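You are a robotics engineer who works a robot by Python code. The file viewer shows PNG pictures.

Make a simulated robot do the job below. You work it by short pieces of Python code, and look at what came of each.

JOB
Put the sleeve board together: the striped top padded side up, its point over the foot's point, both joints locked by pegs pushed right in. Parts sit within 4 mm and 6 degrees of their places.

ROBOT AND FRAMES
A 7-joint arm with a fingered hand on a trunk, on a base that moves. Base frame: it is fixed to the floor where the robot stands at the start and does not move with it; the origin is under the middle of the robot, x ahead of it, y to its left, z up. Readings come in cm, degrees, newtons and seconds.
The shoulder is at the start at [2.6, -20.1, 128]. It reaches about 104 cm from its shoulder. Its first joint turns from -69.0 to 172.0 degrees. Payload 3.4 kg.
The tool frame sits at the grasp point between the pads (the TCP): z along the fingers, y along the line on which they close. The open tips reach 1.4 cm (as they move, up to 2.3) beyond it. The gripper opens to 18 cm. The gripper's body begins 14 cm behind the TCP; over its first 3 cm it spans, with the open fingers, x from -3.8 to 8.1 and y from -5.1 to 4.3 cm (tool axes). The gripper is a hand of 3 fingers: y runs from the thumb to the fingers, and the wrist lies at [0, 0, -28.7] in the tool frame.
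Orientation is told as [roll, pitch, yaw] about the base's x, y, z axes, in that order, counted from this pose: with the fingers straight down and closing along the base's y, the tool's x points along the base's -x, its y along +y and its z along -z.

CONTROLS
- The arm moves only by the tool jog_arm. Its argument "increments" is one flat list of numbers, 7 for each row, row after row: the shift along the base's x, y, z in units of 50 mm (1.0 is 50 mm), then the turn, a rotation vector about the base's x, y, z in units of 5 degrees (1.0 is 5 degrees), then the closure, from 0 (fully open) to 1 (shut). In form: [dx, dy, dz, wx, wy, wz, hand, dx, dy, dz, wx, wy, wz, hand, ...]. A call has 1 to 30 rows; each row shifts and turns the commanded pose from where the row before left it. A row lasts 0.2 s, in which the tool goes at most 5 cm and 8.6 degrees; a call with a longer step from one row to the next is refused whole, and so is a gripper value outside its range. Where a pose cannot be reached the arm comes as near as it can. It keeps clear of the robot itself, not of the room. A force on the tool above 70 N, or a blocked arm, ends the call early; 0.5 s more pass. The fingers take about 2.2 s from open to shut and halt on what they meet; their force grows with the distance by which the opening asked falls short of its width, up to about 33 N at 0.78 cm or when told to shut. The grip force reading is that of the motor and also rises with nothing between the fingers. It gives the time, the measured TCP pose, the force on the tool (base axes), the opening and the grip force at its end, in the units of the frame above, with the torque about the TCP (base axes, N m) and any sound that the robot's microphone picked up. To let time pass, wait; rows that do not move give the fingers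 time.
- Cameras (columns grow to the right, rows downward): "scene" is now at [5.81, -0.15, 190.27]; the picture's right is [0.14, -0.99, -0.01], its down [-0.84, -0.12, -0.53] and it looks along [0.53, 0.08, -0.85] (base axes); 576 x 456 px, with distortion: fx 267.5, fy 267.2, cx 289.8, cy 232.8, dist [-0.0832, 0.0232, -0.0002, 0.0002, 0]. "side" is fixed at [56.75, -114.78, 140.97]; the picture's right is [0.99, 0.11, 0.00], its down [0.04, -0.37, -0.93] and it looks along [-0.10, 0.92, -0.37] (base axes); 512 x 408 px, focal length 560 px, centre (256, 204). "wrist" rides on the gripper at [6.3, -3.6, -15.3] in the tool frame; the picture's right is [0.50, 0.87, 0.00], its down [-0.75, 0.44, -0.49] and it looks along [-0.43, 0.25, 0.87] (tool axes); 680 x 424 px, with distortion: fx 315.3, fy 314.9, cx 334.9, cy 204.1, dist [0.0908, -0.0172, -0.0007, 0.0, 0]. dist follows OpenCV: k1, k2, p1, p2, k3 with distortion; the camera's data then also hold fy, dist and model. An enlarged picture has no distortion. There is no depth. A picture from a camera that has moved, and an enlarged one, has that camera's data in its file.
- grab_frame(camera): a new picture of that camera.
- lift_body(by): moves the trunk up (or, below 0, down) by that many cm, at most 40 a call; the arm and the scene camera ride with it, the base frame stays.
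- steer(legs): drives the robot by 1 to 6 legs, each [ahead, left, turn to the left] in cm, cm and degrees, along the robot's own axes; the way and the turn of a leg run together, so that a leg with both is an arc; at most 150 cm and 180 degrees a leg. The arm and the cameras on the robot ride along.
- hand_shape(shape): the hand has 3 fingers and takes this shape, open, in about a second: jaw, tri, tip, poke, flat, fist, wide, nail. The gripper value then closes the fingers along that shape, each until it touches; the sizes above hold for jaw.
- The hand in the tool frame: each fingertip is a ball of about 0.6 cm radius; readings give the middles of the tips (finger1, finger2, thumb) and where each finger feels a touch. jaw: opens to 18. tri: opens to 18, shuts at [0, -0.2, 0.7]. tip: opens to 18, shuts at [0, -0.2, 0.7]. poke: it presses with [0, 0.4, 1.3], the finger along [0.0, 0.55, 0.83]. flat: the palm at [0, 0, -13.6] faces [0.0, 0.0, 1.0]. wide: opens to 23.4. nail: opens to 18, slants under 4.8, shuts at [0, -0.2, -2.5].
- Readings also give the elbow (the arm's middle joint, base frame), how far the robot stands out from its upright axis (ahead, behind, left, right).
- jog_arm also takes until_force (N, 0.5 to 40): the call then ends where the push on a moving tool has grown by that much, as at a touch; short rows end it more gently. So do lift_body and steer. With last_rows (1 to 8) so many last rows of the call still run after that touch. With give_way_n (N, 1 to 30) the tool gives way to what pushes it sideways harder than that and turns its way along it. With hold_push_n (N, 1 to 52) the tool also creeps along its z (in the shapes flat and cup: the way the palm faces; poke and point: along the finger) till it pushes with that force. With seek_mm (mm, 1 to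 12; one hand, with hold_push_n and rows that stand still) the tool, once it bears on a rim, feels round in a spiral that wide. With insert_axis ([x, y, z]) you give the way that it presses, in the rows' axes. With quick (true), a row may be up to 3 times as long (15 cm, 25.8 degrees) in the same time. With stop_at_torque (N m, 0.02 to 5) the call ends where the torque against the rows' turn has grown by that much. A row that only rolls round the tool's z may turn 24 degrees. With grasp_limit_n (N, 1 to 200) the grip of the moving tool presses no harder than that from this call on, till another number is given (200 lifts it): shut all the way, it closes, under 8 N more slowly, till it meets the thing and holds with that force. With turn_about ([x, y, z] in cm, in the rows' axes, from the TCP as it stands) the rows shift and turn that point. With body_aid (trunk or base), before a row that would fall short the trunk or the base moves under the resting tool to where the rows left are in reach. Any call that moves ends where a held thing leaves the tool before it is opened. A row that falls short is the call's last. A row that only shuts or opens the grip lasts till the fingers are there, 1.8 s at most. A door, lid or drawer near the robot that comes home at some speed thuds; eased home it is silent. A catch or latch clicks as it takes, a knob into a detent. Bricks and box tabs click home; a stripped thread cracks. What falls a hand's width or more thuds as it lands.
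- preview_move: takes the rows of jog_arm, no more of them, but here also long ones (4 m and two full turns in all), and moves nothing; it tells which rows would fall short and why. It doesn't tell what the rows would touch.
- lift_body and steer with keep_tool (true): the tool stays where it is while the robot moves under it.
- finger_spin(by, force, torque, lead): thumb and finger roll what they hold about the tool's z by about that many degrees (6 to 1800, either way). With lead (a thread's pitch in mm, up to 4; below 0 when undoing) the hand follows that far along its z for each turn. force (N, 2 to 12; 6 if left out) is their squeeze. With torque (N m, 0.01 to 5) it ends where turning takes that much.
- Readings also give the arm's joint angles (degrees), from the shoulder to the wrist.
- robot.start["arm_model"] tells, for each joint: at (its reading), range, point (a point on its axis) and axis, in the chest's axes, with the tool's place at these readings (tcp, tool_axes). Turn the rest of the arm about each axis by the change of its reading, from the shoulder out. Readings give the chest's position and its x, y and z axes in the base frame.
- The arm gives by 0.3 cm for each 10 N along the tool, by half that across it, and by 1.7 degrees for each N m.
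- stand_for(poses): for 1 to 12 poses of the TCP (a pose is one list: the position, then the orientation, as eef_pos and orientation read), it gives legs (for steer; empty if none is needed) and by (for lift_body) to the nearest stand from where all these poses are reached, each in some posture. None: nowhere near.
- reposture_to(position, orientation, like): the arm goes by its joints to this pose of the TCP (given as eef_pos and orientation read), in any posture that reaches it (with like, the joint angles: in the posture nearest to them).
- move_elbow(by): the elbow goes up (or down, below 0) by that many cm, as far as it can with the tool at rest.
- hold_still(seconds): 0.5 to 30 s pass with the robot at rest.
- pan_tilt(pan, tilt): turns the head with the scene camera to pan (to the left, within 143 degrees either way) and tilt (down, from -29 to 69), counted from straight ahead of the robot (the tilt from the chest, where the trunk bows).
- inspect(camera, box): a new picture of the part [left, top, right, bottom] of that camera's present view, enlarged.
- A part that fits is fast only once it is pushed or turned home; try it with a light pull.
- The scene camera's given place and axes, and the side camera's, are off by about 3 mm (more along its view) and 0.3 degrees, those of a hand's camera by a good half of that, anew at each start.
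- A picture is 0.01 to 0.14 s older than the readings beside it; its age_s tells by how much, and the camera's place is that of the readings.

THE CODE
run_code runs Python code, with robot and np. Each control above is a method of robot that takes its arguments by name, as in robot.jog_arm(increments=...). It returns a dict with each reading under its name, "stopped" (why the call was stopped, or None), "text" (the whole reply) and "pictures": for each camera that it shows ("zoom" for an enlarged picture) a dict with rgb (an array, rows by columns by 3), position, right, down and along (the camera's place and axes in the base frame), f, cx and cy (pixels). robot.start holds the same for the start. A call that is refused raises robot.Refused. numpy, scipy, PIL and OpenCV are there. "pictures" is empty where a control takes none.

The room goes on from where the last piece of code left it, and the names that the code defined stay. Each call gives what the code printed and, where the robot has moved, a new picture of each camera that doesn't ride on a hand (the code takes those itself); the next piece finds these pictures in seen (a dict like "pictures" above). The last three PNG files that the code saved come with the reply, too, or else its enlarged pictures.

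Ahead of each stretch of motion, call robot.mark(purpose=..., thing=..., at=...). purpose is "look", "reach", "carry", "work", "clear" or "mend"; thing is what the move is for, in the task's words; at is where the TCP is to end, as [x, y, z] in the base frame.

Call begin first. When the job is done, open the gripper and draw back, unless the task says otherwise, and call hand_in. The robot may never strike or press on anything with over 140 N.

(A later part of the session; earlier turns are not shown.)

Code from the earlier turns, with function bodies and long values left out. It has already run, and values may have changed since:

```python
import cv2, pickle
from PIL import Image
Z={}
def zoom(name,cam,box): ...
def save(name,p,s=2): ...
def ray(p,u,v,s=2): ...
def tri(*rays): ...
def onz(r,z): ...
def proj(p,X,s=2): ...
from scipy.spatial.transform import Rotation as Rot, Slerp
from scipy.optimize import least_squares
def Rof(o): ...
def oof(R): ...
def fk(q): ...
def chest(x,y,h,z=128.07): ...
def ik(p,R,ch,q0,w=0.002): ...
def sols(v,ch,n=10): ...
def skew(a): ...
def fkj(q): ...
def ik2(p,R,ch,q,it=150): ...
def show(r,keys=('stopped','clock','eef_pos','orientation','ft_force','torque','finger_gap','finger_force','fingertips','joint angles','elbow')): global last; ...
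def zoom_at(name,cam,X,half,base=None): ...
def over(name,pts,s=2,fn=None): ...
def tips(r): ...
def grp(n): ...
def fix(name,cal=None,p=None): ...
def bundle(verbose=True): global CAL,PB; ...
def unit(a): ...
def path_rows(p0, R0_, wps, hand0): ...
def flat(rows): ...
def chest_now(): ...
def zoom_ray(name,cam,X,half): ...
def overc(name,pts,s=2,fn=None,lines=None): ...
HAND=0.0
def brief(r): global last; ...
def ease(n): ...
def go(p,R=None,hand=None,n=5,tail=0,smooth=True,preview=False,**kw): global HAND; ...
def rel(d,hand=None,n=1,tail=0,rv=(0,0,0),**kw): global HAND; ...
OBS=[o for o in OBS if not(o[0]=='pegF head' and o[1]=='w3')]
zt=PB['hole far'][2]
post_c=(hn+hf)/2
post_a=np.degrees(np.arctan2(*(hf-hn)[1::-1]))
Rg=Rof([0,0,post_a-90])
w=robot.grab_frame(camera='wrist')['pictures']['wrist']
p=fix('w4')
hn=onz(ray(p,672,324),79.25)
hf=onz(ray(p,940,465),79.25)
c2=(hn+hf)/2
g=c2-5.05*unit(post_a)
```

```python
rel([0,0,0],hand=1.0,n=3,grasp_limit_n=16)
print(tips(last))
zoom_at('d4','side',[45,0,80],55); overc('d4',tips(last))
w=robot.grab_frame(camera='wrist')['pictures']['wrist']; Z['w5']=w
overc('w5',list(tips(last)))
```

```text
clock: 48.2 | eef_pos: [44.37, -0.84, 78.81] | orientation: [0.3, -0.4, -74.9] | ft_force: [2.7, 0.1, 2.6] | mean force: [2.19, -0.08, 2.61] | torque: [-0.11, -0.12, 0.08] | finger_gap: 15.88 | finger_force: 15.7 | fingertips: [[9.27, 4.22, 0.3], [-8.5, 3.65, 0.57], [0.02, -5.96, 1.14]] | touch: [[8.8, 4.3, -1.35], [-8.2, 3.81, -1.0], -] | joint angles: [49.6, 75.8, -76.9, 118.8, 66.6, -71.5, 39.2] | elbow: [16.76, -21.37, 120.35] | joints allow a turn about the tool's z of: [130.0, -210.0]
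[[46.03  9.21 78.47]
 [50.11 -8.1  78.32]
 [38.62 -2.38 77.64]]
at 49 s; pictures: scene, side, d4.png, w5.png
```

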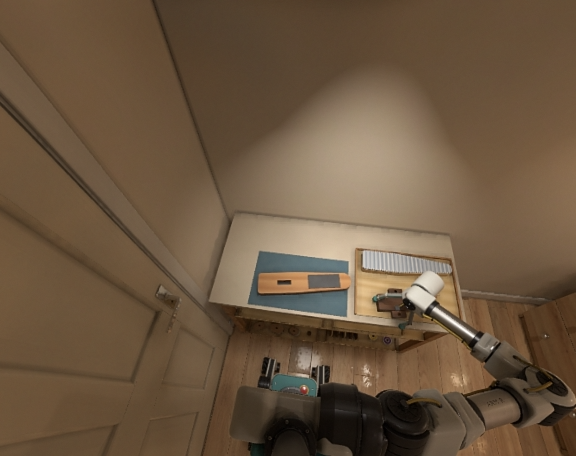

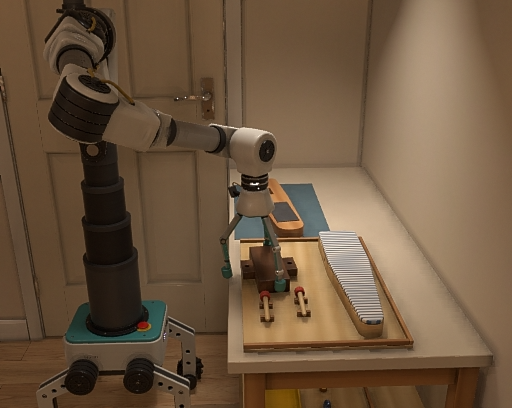

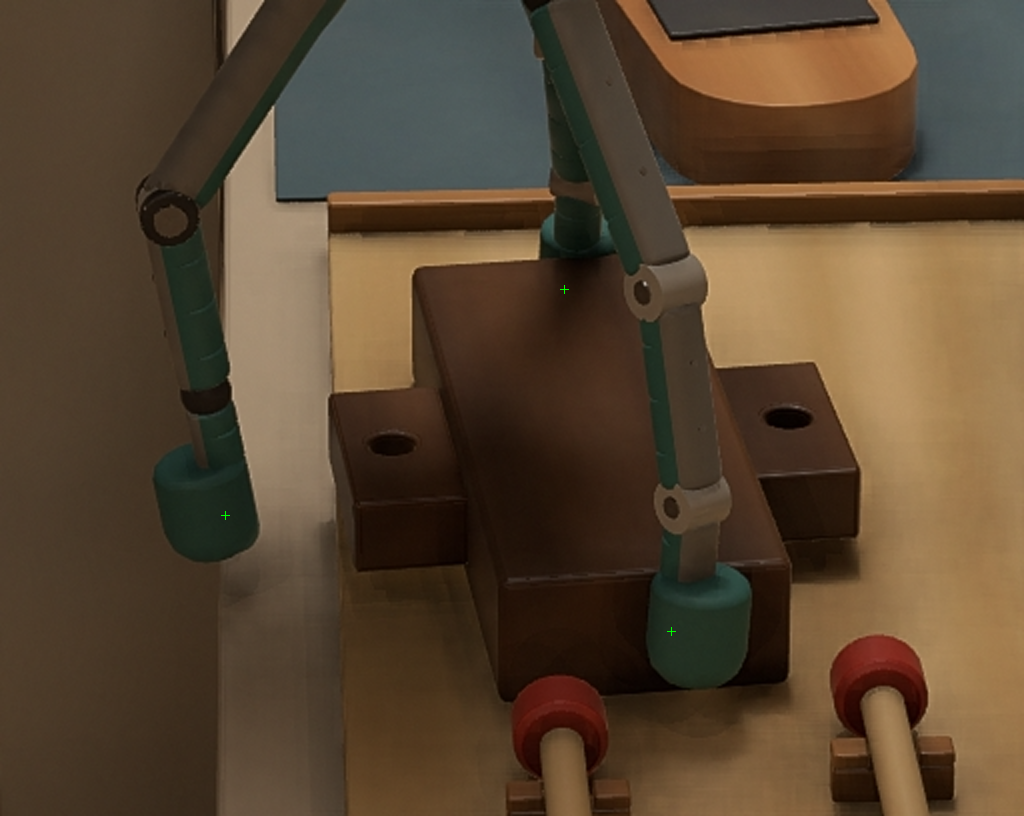

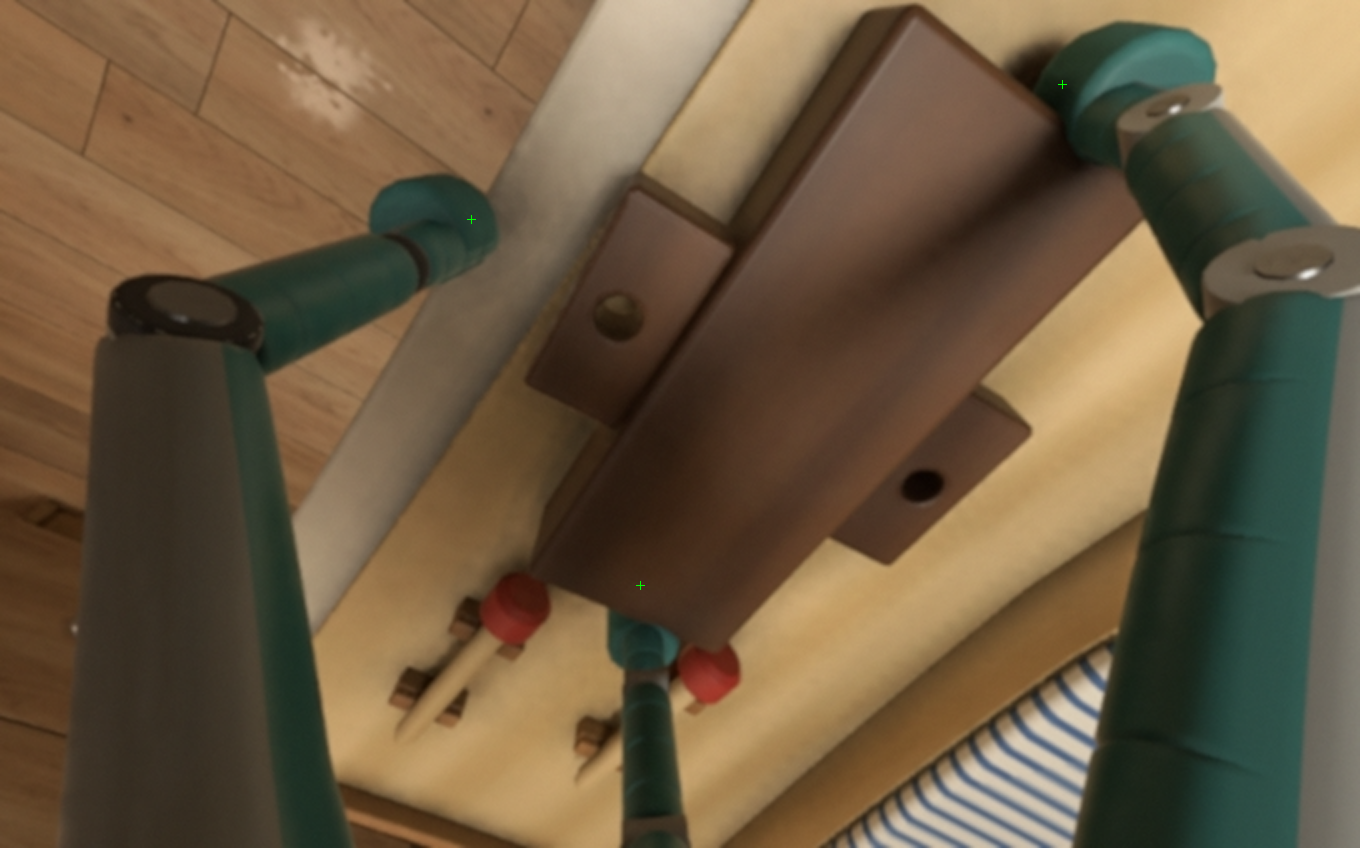

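```python
rel([0,0,0],hand=1.0,n=1,tail=2,grasp_limit_n=200)
print(tips(last))
zoom_at('d4','side',[45,0,80],55); overc('d4',tips(last))
w=robot.grab_frame(camera='wrist')['pictures']['wrist']; Z['w5']=w
overc('w5',list(tips(last)))
```

```text
clock: 51.6 | eef_pos: [44.37, -0.82, 78.85] | orientation: [0.2, -0.5, -74.8] | ft_force: [2.1, -0.7, 3.5] | mean force: [2.17, 0.37, 3.29] | torque: [-0.19, -0.13, 0.1] | finger_gap: 11.4 | finger_force: 33.4 | fingertips: [[9.25, 3.54, 0.33], [-8.43, 2.82, 0.76], [-0.02, -4.17, 1.02]] | touch: [[8.79, 3.68, -1.23], [-8.15, 2.94, -0.85], [-0.03, -3.77, 1.01]] | joint angles: [49.6, 75.7, -76.9, 118.9, 66.6, -71.7, 39.1] | elbow: [16.73, -21.31, 120.38] | joints allow a turn about the tool's z of: [130.0, -210.0]
[[45.36  9.03 78.45]
 [49.31 -8.22 78.17]
 [40.36 -1.94 77.82]]
at 52 s; pictures: scene, side, d4.png, w5.png
```

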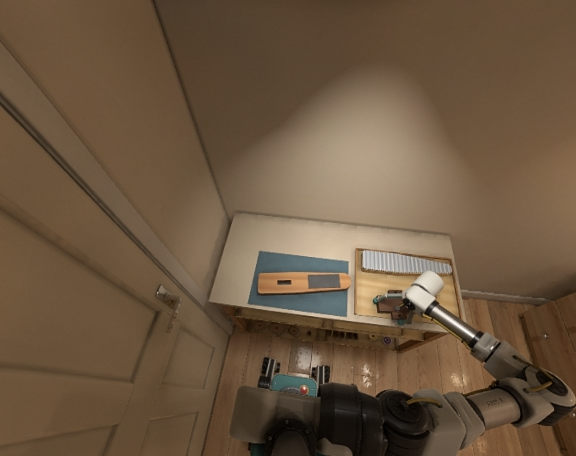

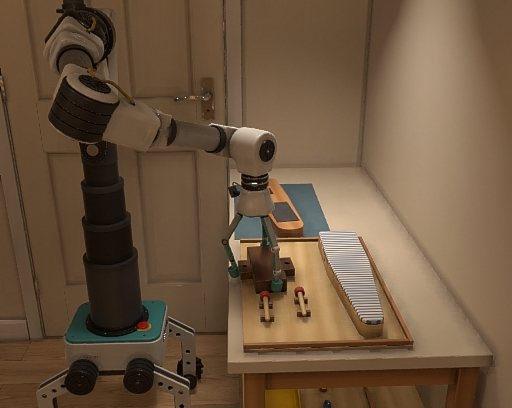

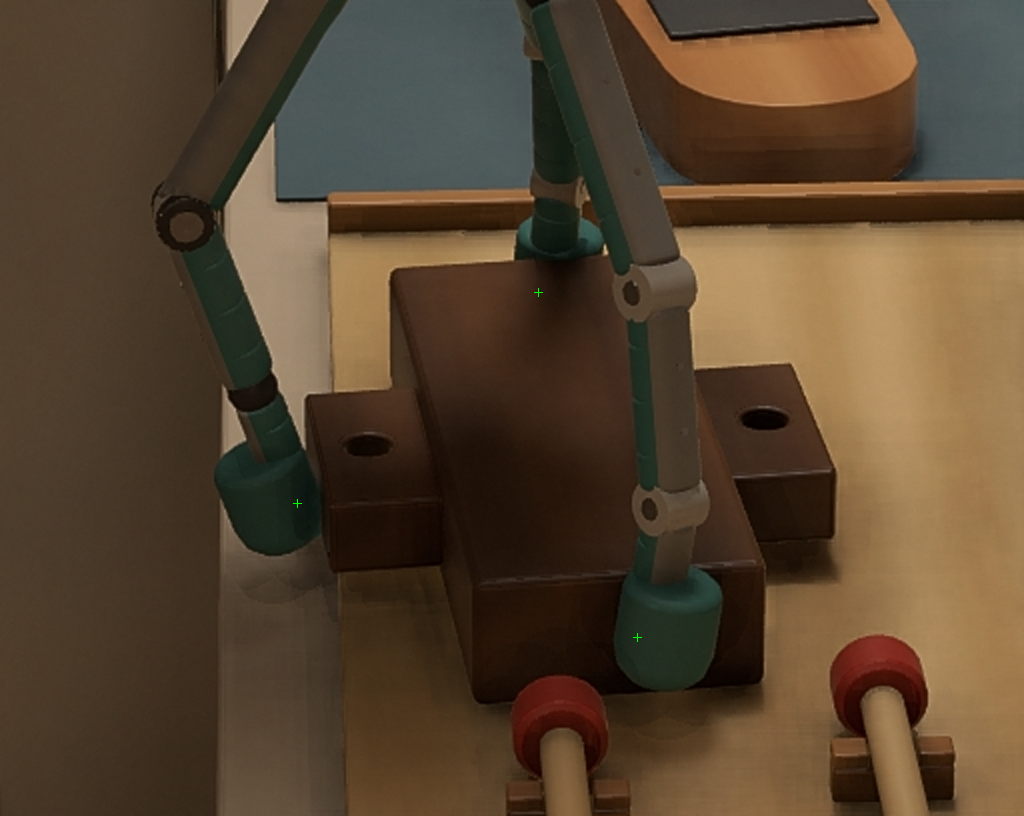

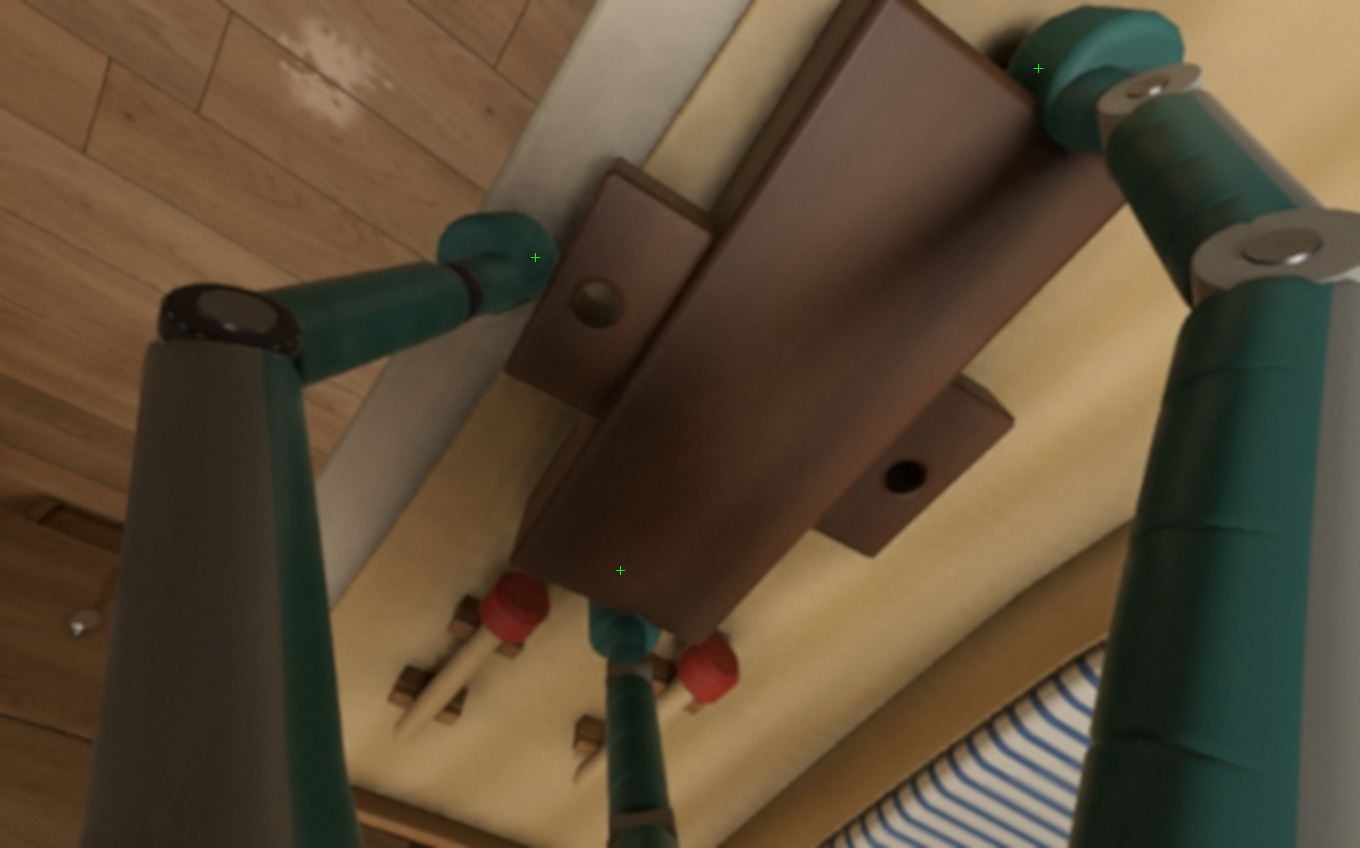

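```python
robot.mark(purpose='carry',thing='post of the sleeve board',at=[43.1,49.2,84.8])
rel([0,0,2],n=3)
go(np.array(last['eef_pos'])+[0,2,8],n=4,tail=2)
w=robot.grab_frame(camera='wrist')['pictures']['wrist']; Z['w6']=w; S6=dict(last)
zoom_at('d6','side',np.array(last['eef_pos'])+[3,0,0],60); overc('d6',tips(last))
zoom('w6z','wrist',[220,0,620,330]); save('w6z',Z['w6z'])
```

```text
clock: 52.7 | eef_pos: [44.25, -0.94, 80.58] | orientation: [0.0, -0.3, -74.9] | ft_force: [-0.1, 0.3, -3.0] | torque: [-0.04, 0.08, -0.02] | finger_gap: 11.41 | finger_force: 33.0 | fingertips: [[9.32, 3.47, 0.3], [-8.43, 2.82, 0.76], [-0.02, -4.35, 1.05]] | touch: [[8.86, 3.65, -1.29], [-8.07, 3.0, -0.74], [0.0, -3.88, 0.99]] | joint angles: [50.7, 76.9, -75.6, 120.4, 68.8, -73.5, 38.9] | elbow: [16.24, -21.85, 121.15] | joints allow a turn about the tool's z of: [130.0, -210.0]
clock: 54.0 | eef_pos: [44.22, 1.09, 88.72] | orientation: [0.2, -0.1, -75.1] | ft_force: [0.4, -0.7, -1.7] | mean force: [-0.2, -0.26, -2.03] | torque: [-0.03, 0.07, 0.0] | finger_gap: 11.37 | finger_force: 33.4 | fingertips: [[9.32, 3.47, 0.3], [-8.43, 2.82, 0.76], [0.07, -4.23, 0.95]] | touch: [[8.87, 3.58, -1.22], [-8.03, 3.0, -0.67], [-0.02, -3.84, 1.01]] | joint angles: [56.4, 78.4, -69.9, 126.9, 75.6, -83.0, 41.5] | elbow: [16.23, -22.08, 122.98] | joints allow a turn about the tool's z of: [130.0, -210.0]
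at 54 s; pictures: scene, side, d6.png, w6z.png
```

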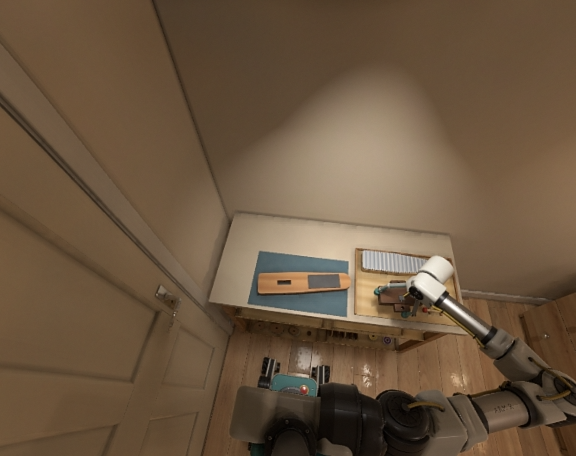

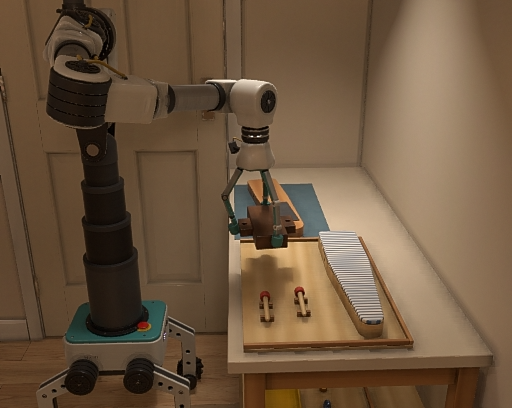

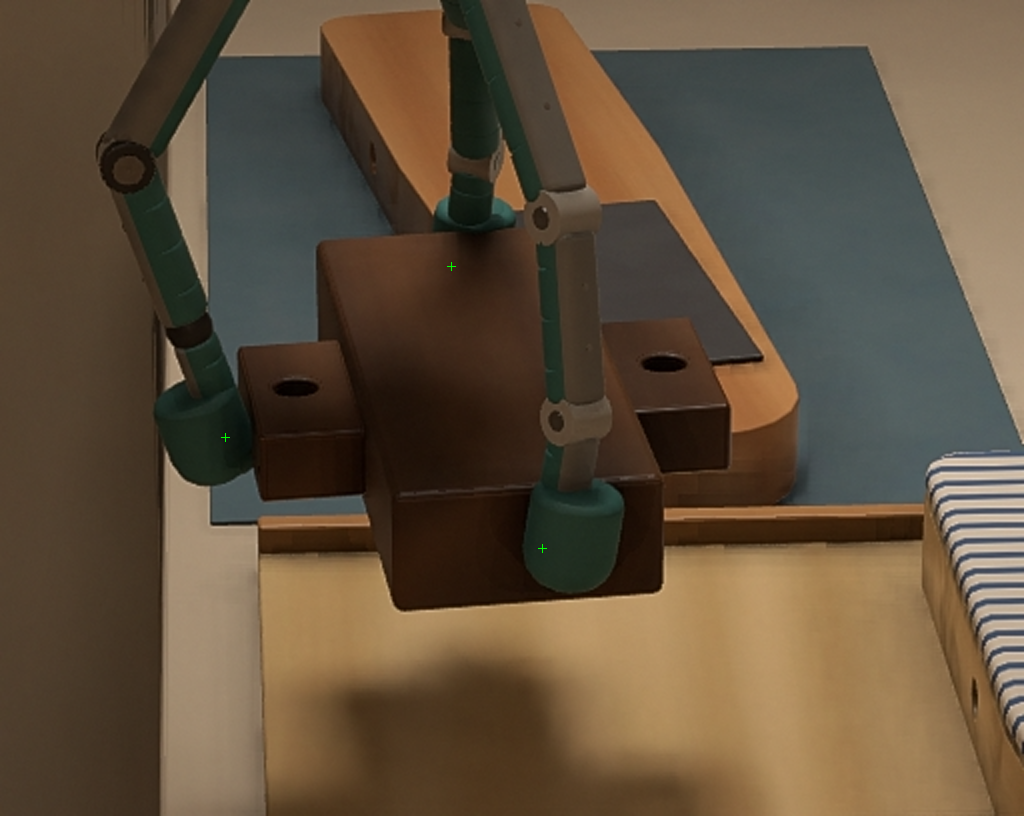

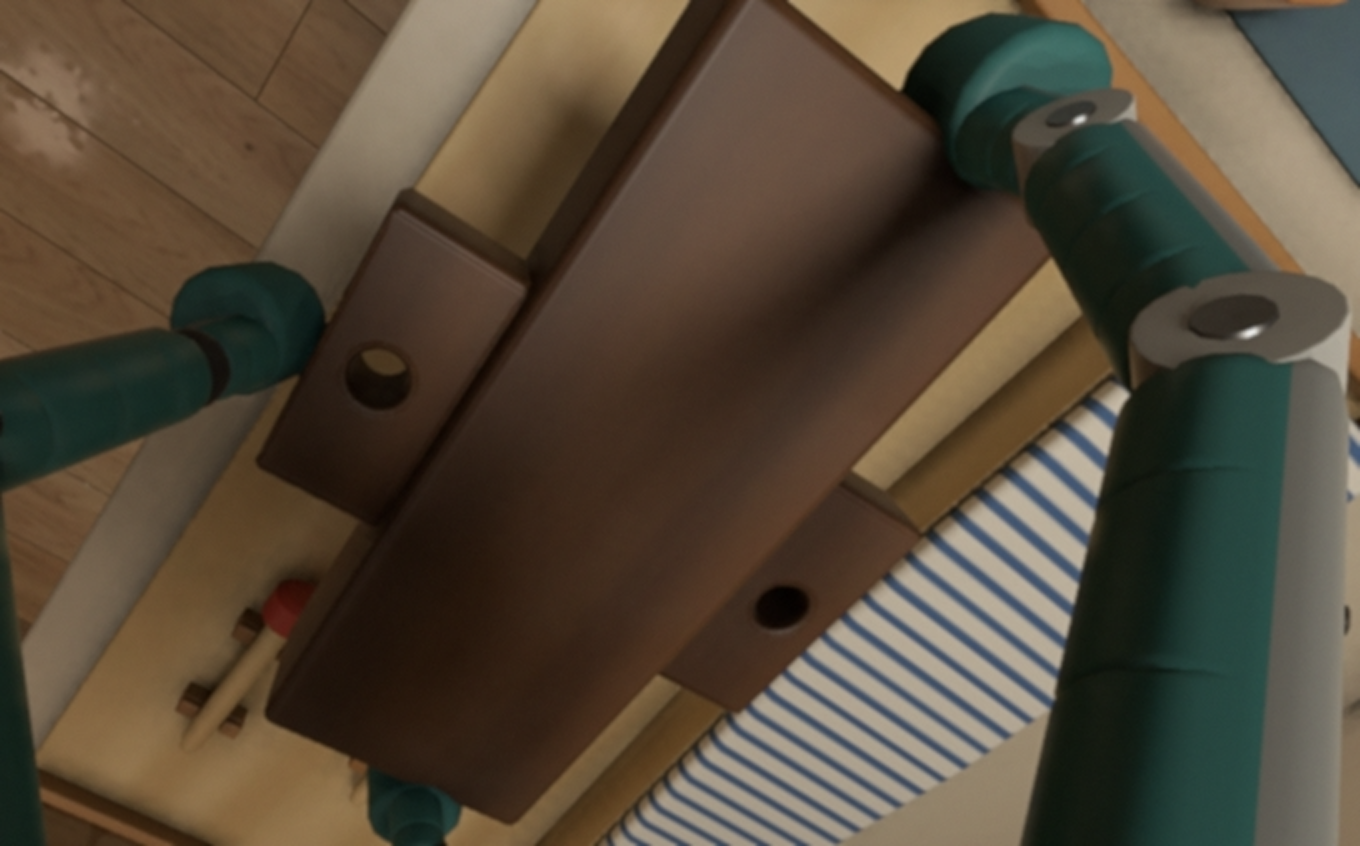

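```python
def fitpose(obs,t0,R0_,sig=0.04):
    V={o[1]:fix(o[1]) for o in obs}
    def f(x):
        R=Rot.from_rotvec(x[3:]).as_matrix()@R0_; res=[]
        for m,v,a,b in obs:
            X=x[:3]+R@np.array(m,float); p=V[v]; d=(X-p['position'])@p['along']
            res+=list((proj(p,X)[0]-[a,b])/2/p['f']*d/sig)
        return np.array(res)
    s=least_squares(f,np.r_[t0,0,0,0],loss='soft_l1')
    print('res(mm)',np.round(s.fun*sig*10,1))
    return s.x[:3],Rot.from_rotvec(s.x[3:]).as_matrix()@R0_
def intool(t,R,r):
    Rt=Rof(r['orientation']); return Rt.T@(t-np.array(r['eef_pos'])),Rt.T@R
obs=[((0,-5,-.9),'w6z',379,375),((0,5,-.9),'w6z',782,608),((2.92,-6.28,-.9),'w6z',393,205),((-2.92,-6.28,-.9),'w6z',255,463),
((2.92,6.28,-.9),'w6z',921,535),((-2.92,6.28,-.9),'w6z',733,715),((-8.43,-3.39,-1.58),'w6z',264,717),((-8.43,3.39,-1.58),'w6z',513,826),
((0,-5,-.9),'d6',296,386),((0,5,-.9),'d6',663,362),((8.43,-3.39,-1.58),'d6',317,241),((-8.43,-3.39,-1.58),'d6',395,496),((-8.43,3.39,-1.58),'d6',662,474),((-8.43,-3.39,1.58),'d6',395,612),((-8.43,3.39,1.58),'d6',663,591),((-2.92,6.28,.9),'d6',730,468),((-2.92,-6.28,.9),'d6',260,501),((2.92,6.28,-.9),'d6',690,318)]
Rt=Rof(S6['orientation'])
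t,R=fitpose(obs,np.array(S6['eef_pos'])+Rt@[0.4,2.6,0.4],Rt)
pt,pR=intool(t,R,S6); print(pt,np.degrees(Rot.from_matrix(pR).as_rotvec()))
mort=np.mean([PB['mort '+k] for k in ('NL','FL','FR','NR')],0)
d=(PB['plate NR']-PB['plate NL']+PB['plate FR']-PB['plate FL']+PB['mort NR']-PB['mort NL']+PB['mort FR']-PB['mort FL']); fa=np.degrees(np.arctan2(d[1],d[0]))+90; print(mort,fa)
Rpost=Rof([-90,0,fa+90])
def tool_for(c,Robj,pt,pR):
    Rt=Robj@pR.T; return np.array(c)-Rt@pt,Rt
pin,Rin=tool_for(mort+[0,0,3.4],Rpost,pt,pR); print(pin,oof(Rin))
def swing_rows(p1,R1,spin,n,hump):
    p0=np.array(last['eef_pos']);Ra=Rof(last['orientation'])
    Rs=Rot.from_euler('z',spin,degrees=True).as_matrix()@Ra
    tv=Rot.from_matrix(R1@Rs.T).as_rotvec(); s=ease(n); rows=[];pp,RR=p0,Ra; path=[]
    for i in range(1,n+1):
        p=p0+(p1-p0)*s[i]+np.array(hump)*np.sin(np.pi*s[i])
        R=Rot.from_rotvec(tv*s[i]).as_matrix()@Rot.from_euler('z',spin*s[i],degrees=True).as_matrix()@Ra
        rows.append(list((p-pp)/5)+list(np.degrees(Rot.from_matrix(R@RR.T).as_rotvec())/5)+[HAND]); pp,RR=p,R; path.append((p,R))
    return rows,path
rows,path=swing_rows(pin+[0,0,6.0],Rin,fa+90-last['orientation'][2],30,[3,0,6])
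print(np.max([np.linalg.norm(r[3:6])*5 for r in rows]))
q=np.array(last['joint angles']);ch=chest_now()
for p,R in path[2::3]:
    q,e,pts=ik2(p,R,ch,q,it=25); print(np.round(q),round(e,2),np.round(pts[3]),np.round(pts[5]))
```

```text
res(mm) [-0.1  0.4 -0.8 -0.5  0.1 -0.6 -0.3 -0.1 -0.3  0.1  0.7 -0.4 -0.1  0.1 -0.8 -0.1 -0.1  0.7  0.1  0.2  0.4 -0.   0.3  0.3 -0.1  0.9  0.8 -0.7 -0.4
 -0.4  0.1 -0.7  0.4 -0.3 -0.1 -0.4]
[0.15 2.73 0.59] [-0.62  0.53  1.41]
[43.42 49.23 78.76] 17.59132717746462
[42.77 49.25 84.88] [-90.61   1.41 108.12]
8.886729052380774
[ 57.  80. -71. 131.  72. -79.  35.] 0.0 [ 16. -22. 123.] [ 42.   3. 119.]
[ 56.  79. -72. 137.  64. -75.  27.] 0.0 [ 16. -22. 123.] [ 39.   6. 120.]
[ 55.  77. -73. 143.  50. -73.  17.] 0.0 [ 17. -22. 122.] [ 35.  10. 120.]
[ 51.  72. -77. 144.  30. -74.   6.] 3.48 [ 18. -20. 119.] [ 33.  13. 118.]
[ 46.  63. -83. 144.   7. -78. -10.] 3.42 [ 21. -17. 114.] [ 29.  19. 115.]
[ 38.  51. -86. 142. -16. -82. -31.] 0.0 [ 22. -12. 107.] [ 23.  24. 111.]
[ 27.  40. -84. 131. -37. -79. -54.] 0.0 [ 19.  -6. 100.] [ 20.  29. 105.]
[ 18.  30. -80. 119. -55. -72. -71.] 0.0 [15. -2. 95.] [18. 34. 99.]
[ 13.  23. -77. 107. -69. -67. -80.] 0.0 [12.  2. 92.] [16. 38. 94.]
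[ 11.  19. -75.  99. -80. -64. -84.] 0.0 [10.  5. 91.] [15. 40. 91.]
at 54 s; pictures: none, as the robot has not moved
```

```python
def ease(n,k=0.6):
    t=np.arange(n+1)/n
    return t*t*(3-2*t)*k+(1-k)*t
def swing_rows(p1,R1,spin,n,hump,k=0.4):
    p0=np.array(last['eef_pos']);Ra=Rof(last['orientation'])
    Rs=Rot.from_euler('z',spin,degrees=True).as_matrix()@Ra
    tv=Rot.from_matrix(R1@Rs.T).as_rotvec(); s=ease(n,k); rows=[];pp,RR=p0,Ra; path=[]
    for i in range(1,n+1):
        p=p0+(p1-p0)*s[i]+np.array(hump)*np.sin(np.pi*s[i])
        R=Rot.from_rotvec(tv*s[i]).as_matrix()@Rot.from_euler('z',spin*s[i],degrees=True).as_matrix()@Ra
        rows.append(list((p-pp)/5)+list(np.degrees(Rot.from_matrix(R@RR.T).as_rotvec())/5)+[HAND]); pp,RR=p,R; path.append((p,R))
    return rows,path
rows,path=swing_rows(pin+[0,0,6.0],Rin,fa+90-last['orientation'][2],30,[10,0,3.5])
print(np.max([np.linalg.norm(r[3:6])*5 for r in rows]))
corn=np.array([[a*10.5,b*3.4,c*1.8] for a in(-1,1) for b in(-1,1) for c in(-1,1)]+[[a*2.9,6.3,c*.9] for a in(-1,1) for c in(-1,1)]+[[0,-8.5,1]])
q=np.array(last['joint angles']);ch=chest_now()
for p,R in path[1::2]:
    q,e,pts=ik2(p,R,ch,q,it=25); print(np.round(q),round(e,2),np.round(pts[3]),np.round(pts[5]),'low',np.round((p+(pt+corn@pR.T)@R.T)[:,2].min(),1))
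print(robot.preview_move(increments=flat(rows))['text'])
```

```text
8.205662084288239
[ 58.  78. -71. 128.  73. -80.  35.] 0.0 [ 17. -22. 123.] [ 43.   3. 118.] low 86.8
[ 58.  77. -72. 130.  69. -77.  29.] 0.0 [ 17. -22. 122.] [ 43.   5. 118.] low 87.2
[ 58.  75. -73. 132.  62. -74.  22.] 0.0 [ 18. -21. 122.] [ 42.   7. 119.] low 87.2
[ 57.  73. -74. 134.  54. -72.  15.] 0.0 [ 19. -20. 121.] [ 41.   9. 118.] low 86.8
[ 55.  70. -75. 135.  44. -70.   7.] 0.0 [ 20. -20. 119.] [ 39.  12. 118.] low 86.1
[ 53.  67. -77. 136.  32. -69.  -1.] 0.0 [ 21. -18. 117.] [ 37.  14. 116.] low 85.1
[ 50.  62. -79. 136.  19. -69.  -9.] 0.0 [ 22. -17. 115.] [ 35.  17. 115.] low 84.3
[ 46.  57. -81. 135.   4. -71. -19.] 0.0 [ 23. -14. 112.] [ 33.  20. 112.] low 83.4
[ 40.  51. -82. 132. -10. -72. -30.] 0.0 [ 23. -12. 108.] [ 30.  24. 109.] low 81.9
[ 34.  45. -81. 128. -24. -73. -43.] 0.0 [ 21.  -9. 103.] [ 27.  27. 106.] low 81.1
[ 26.  38. -79. 123. -37. -71. -56.] 0.0 [19. -5. 99.] [ 24.  30. 103.] low 80.9
[ 19.  32. -76. 117. -50. -68. -68.] 0.0 [16. -2. 96.] [21. 33. 99.] low 81.3
[ 14.  26. -74. 111. -62. -65. -75.] 0.0 [13.  1. 93.] [19. 36. 96.] low 82.1
[ 11.  22. -73. 104. -72. -63. -81.] 0.0 [10.  3. 92.] [17. 38. 93.] low 81.8
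[  9.  18. -73.  99. -81. -62. -84.] 0.0 [ 9.  5. 91.] [15. 40. 91.] low 81.9
every row is in reach
fingertips at the last pose, as now bent (base frame): [[46.0, 40.5, 87.7], [40.9, 57.5, 87.8], [43.6, 49.8, 95.0]]
at 54 s; pictures: scene, side
```

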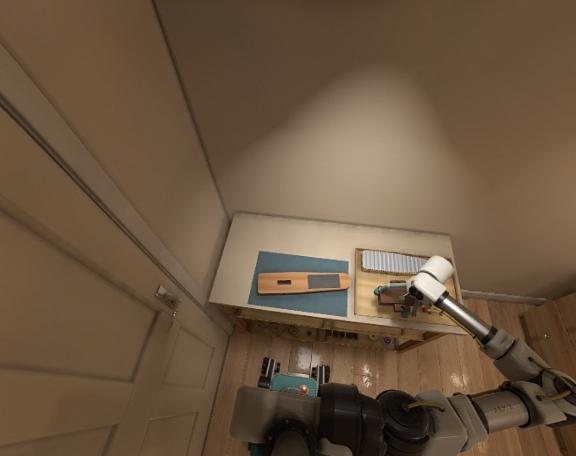

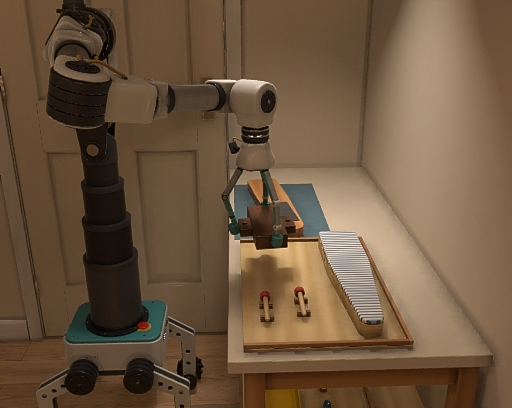

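```python
rows,path=swing_rows(pin+[0,0,6.0],Rin,fa+90-last['orientation'][2],30,[11,0,5.5])
pv=robot.preview_move(increments=flat(rows))['text']; print(pv)
if pv.startswith('every'):
    robot.mark(purpose='carry',thing='post of the sleeve board',at=list(pin))
    brief(robot.jog_arm(increments=flat(rows)))
    w=robot.grab_frame(camera='wrist')['pictures']['wrist']; Z['w7']=w; S7=dict(last)
    zoom_at('d7','side',mort+[0,0,7],45); save('d7',Z['d7'])
    zoom_at('s7','scene',mort+[0,0,7],32); save('s7',Z['s7'])
    overc('w7',PB.values())
```

```text
every row is in reach
fingertips at the last pose, as now bent (base frame): [[46.0, 40.5, 87.7], [40.9, 57.5, 87.8], [43.6, 49.8, 95.0]]
clock: 60.5 | eef_pos: [42.76, 49.3, 90.93] | orientation: [-90.3, 1.5, 108.0] | ft_force: [-0.2, 0.2, -2.2] | torque: [-0.02, -0.01, 0.0] | finger_gap: 11.21 | finger_force: 32.8 | fingertips: [[9.29, 3.52, 0.3], [-8.45, 2.92, 0.79], [0.07, -4.23, 0.95]] | touch: [[8.89, 3.71, -1.34], [-8.13, 3.09, -0.79], [0.04, -3.67, 1.0]] | joint angles: [46.5, 16.7, -118.1, 101.0, -52.4, -97.3, -69.4] | elbow: [28.13, 8.46, 100.38] | joints allow a turn about the tool's z of: [250.0, -120.0]
at 61 s; pictures: scene, side, d7.png, s7.png, w7.png
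```

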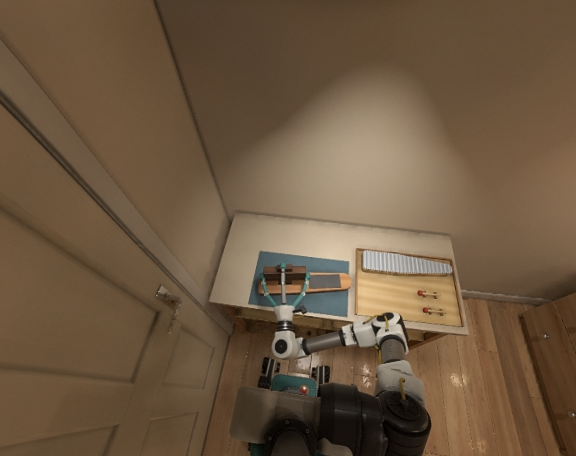

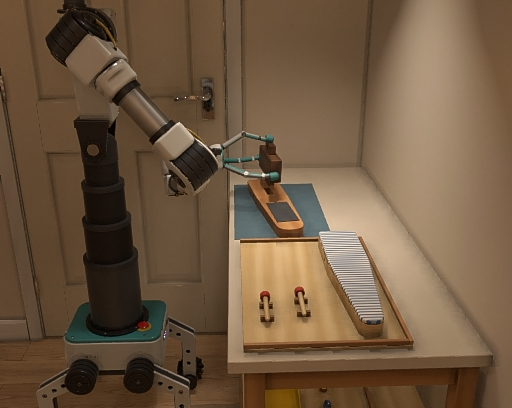

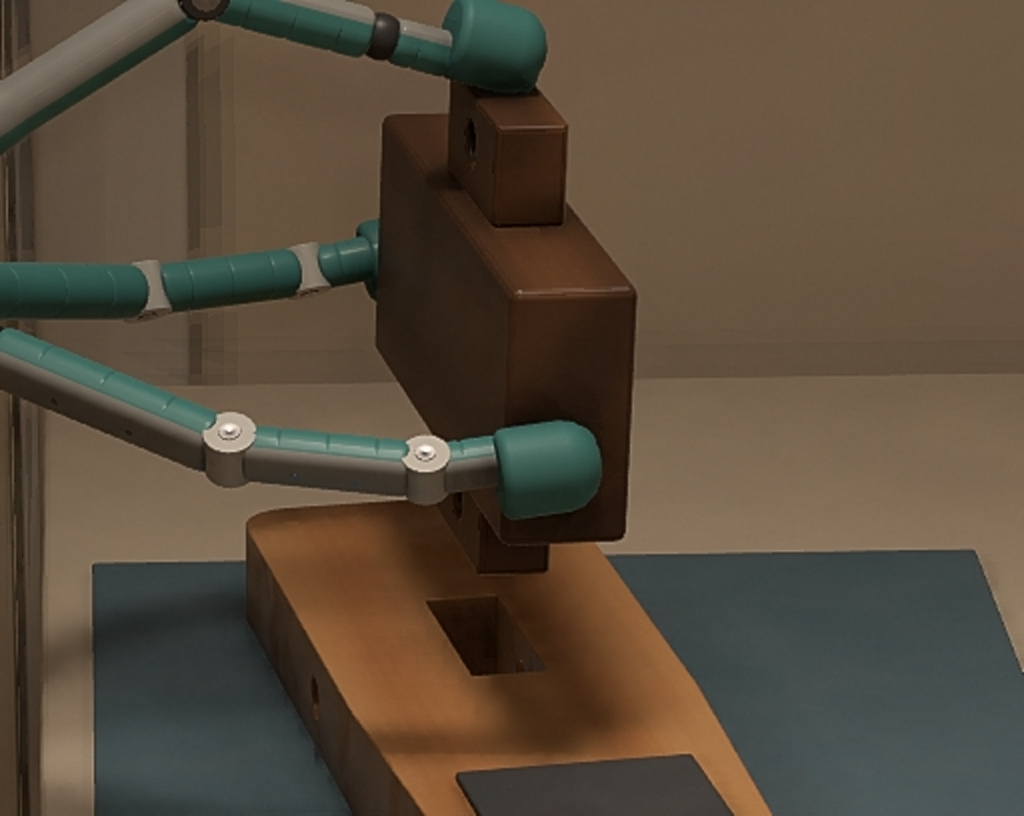

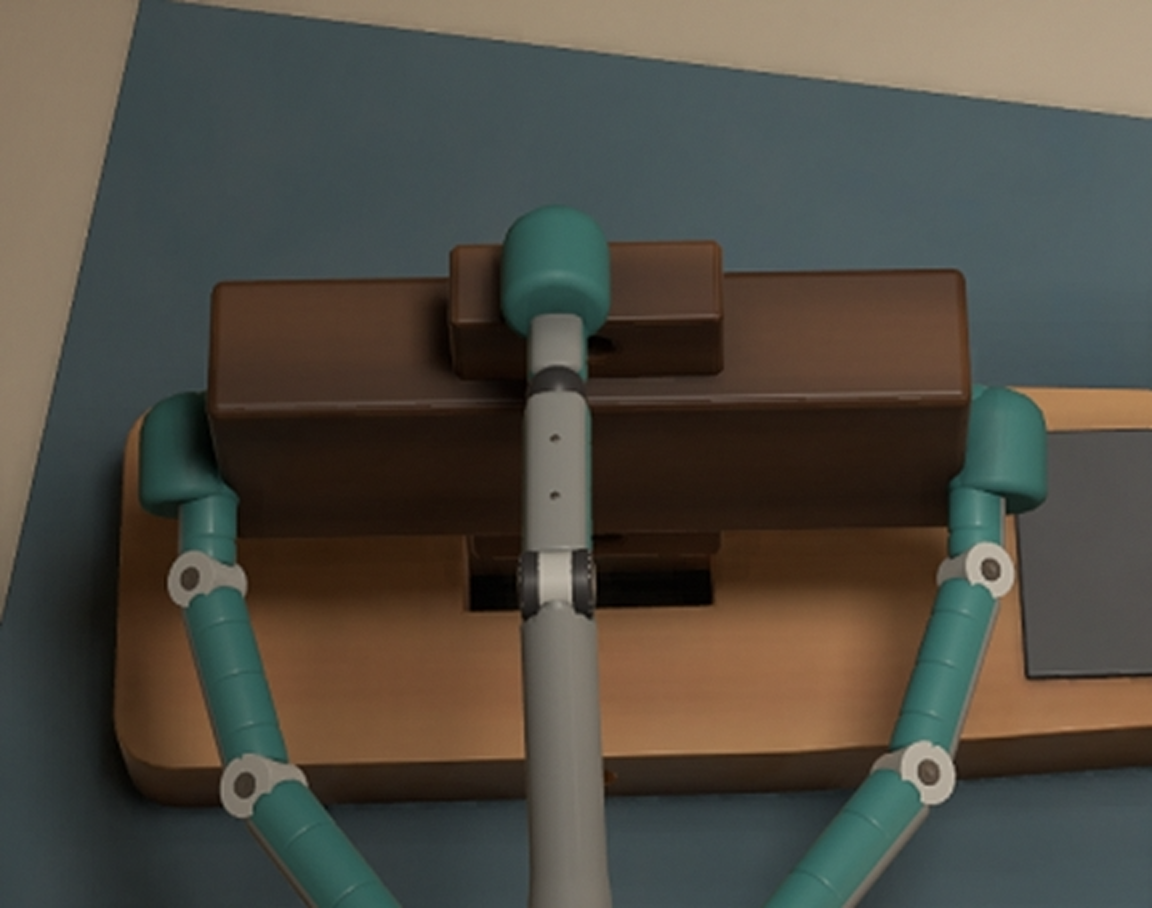

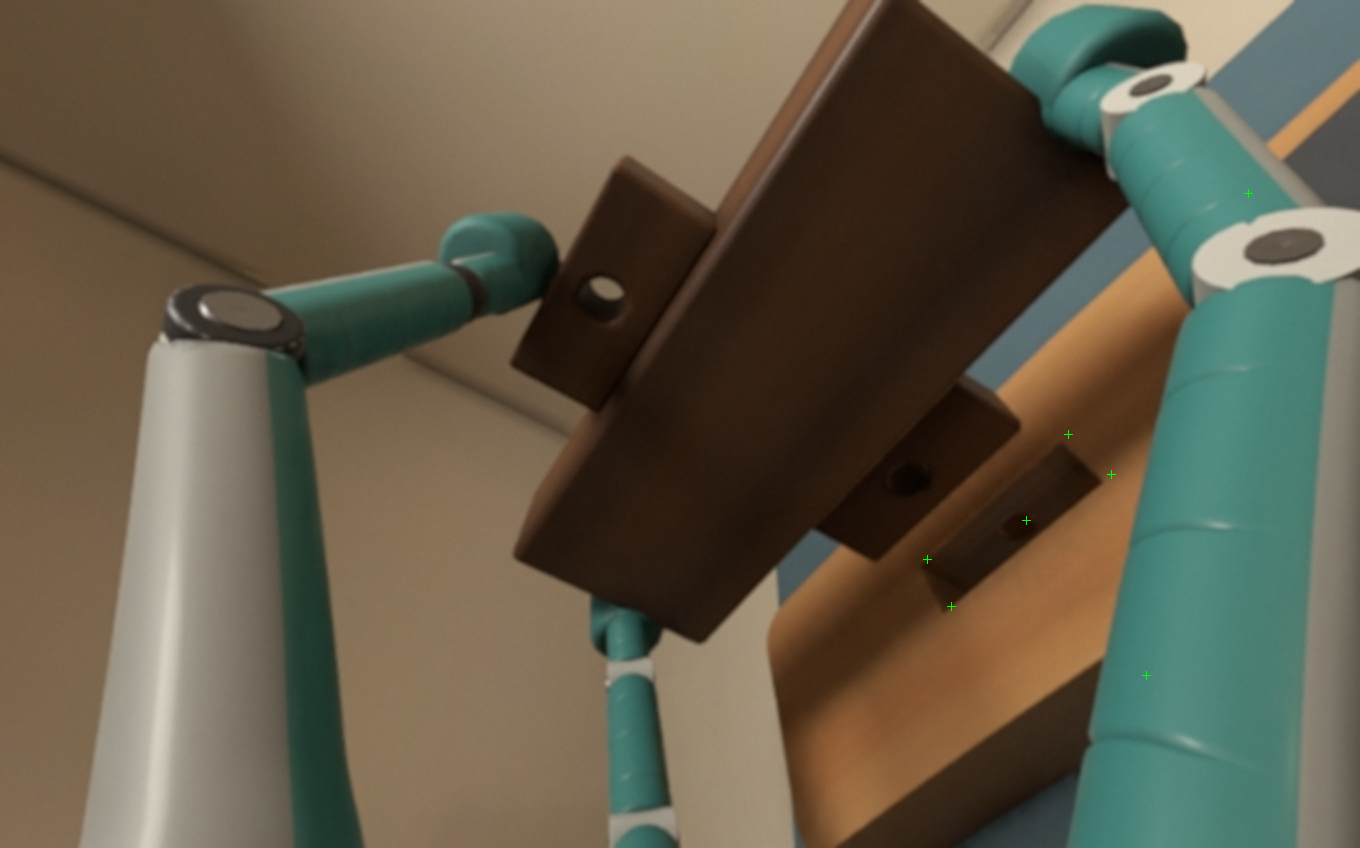

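```python
zoom('w7z','wrist',[395,170,595,320]); 
def saveg(name,gam=0.6,s=2):
    p=Z[name]; im=(255*(p['rgb']/255.)**gam).astype(np.uint8)
    Image.fromarray(cv2.resize(im,None,fx=s,fy=s,interpolation=cv2.INTER_CUBIC)).save(name+'.png')
saveg('w7z'); 
zoom_at('d7z','side',mort+[0,0,2],24); saveg('d7z',0.7)
zoom_at('s7z','scene',mort+[0,0,1],14); saveg('s7z',0.6)
```

```text
at 61 s; pictures: w7z.png, d7z.png, s7z.png
```

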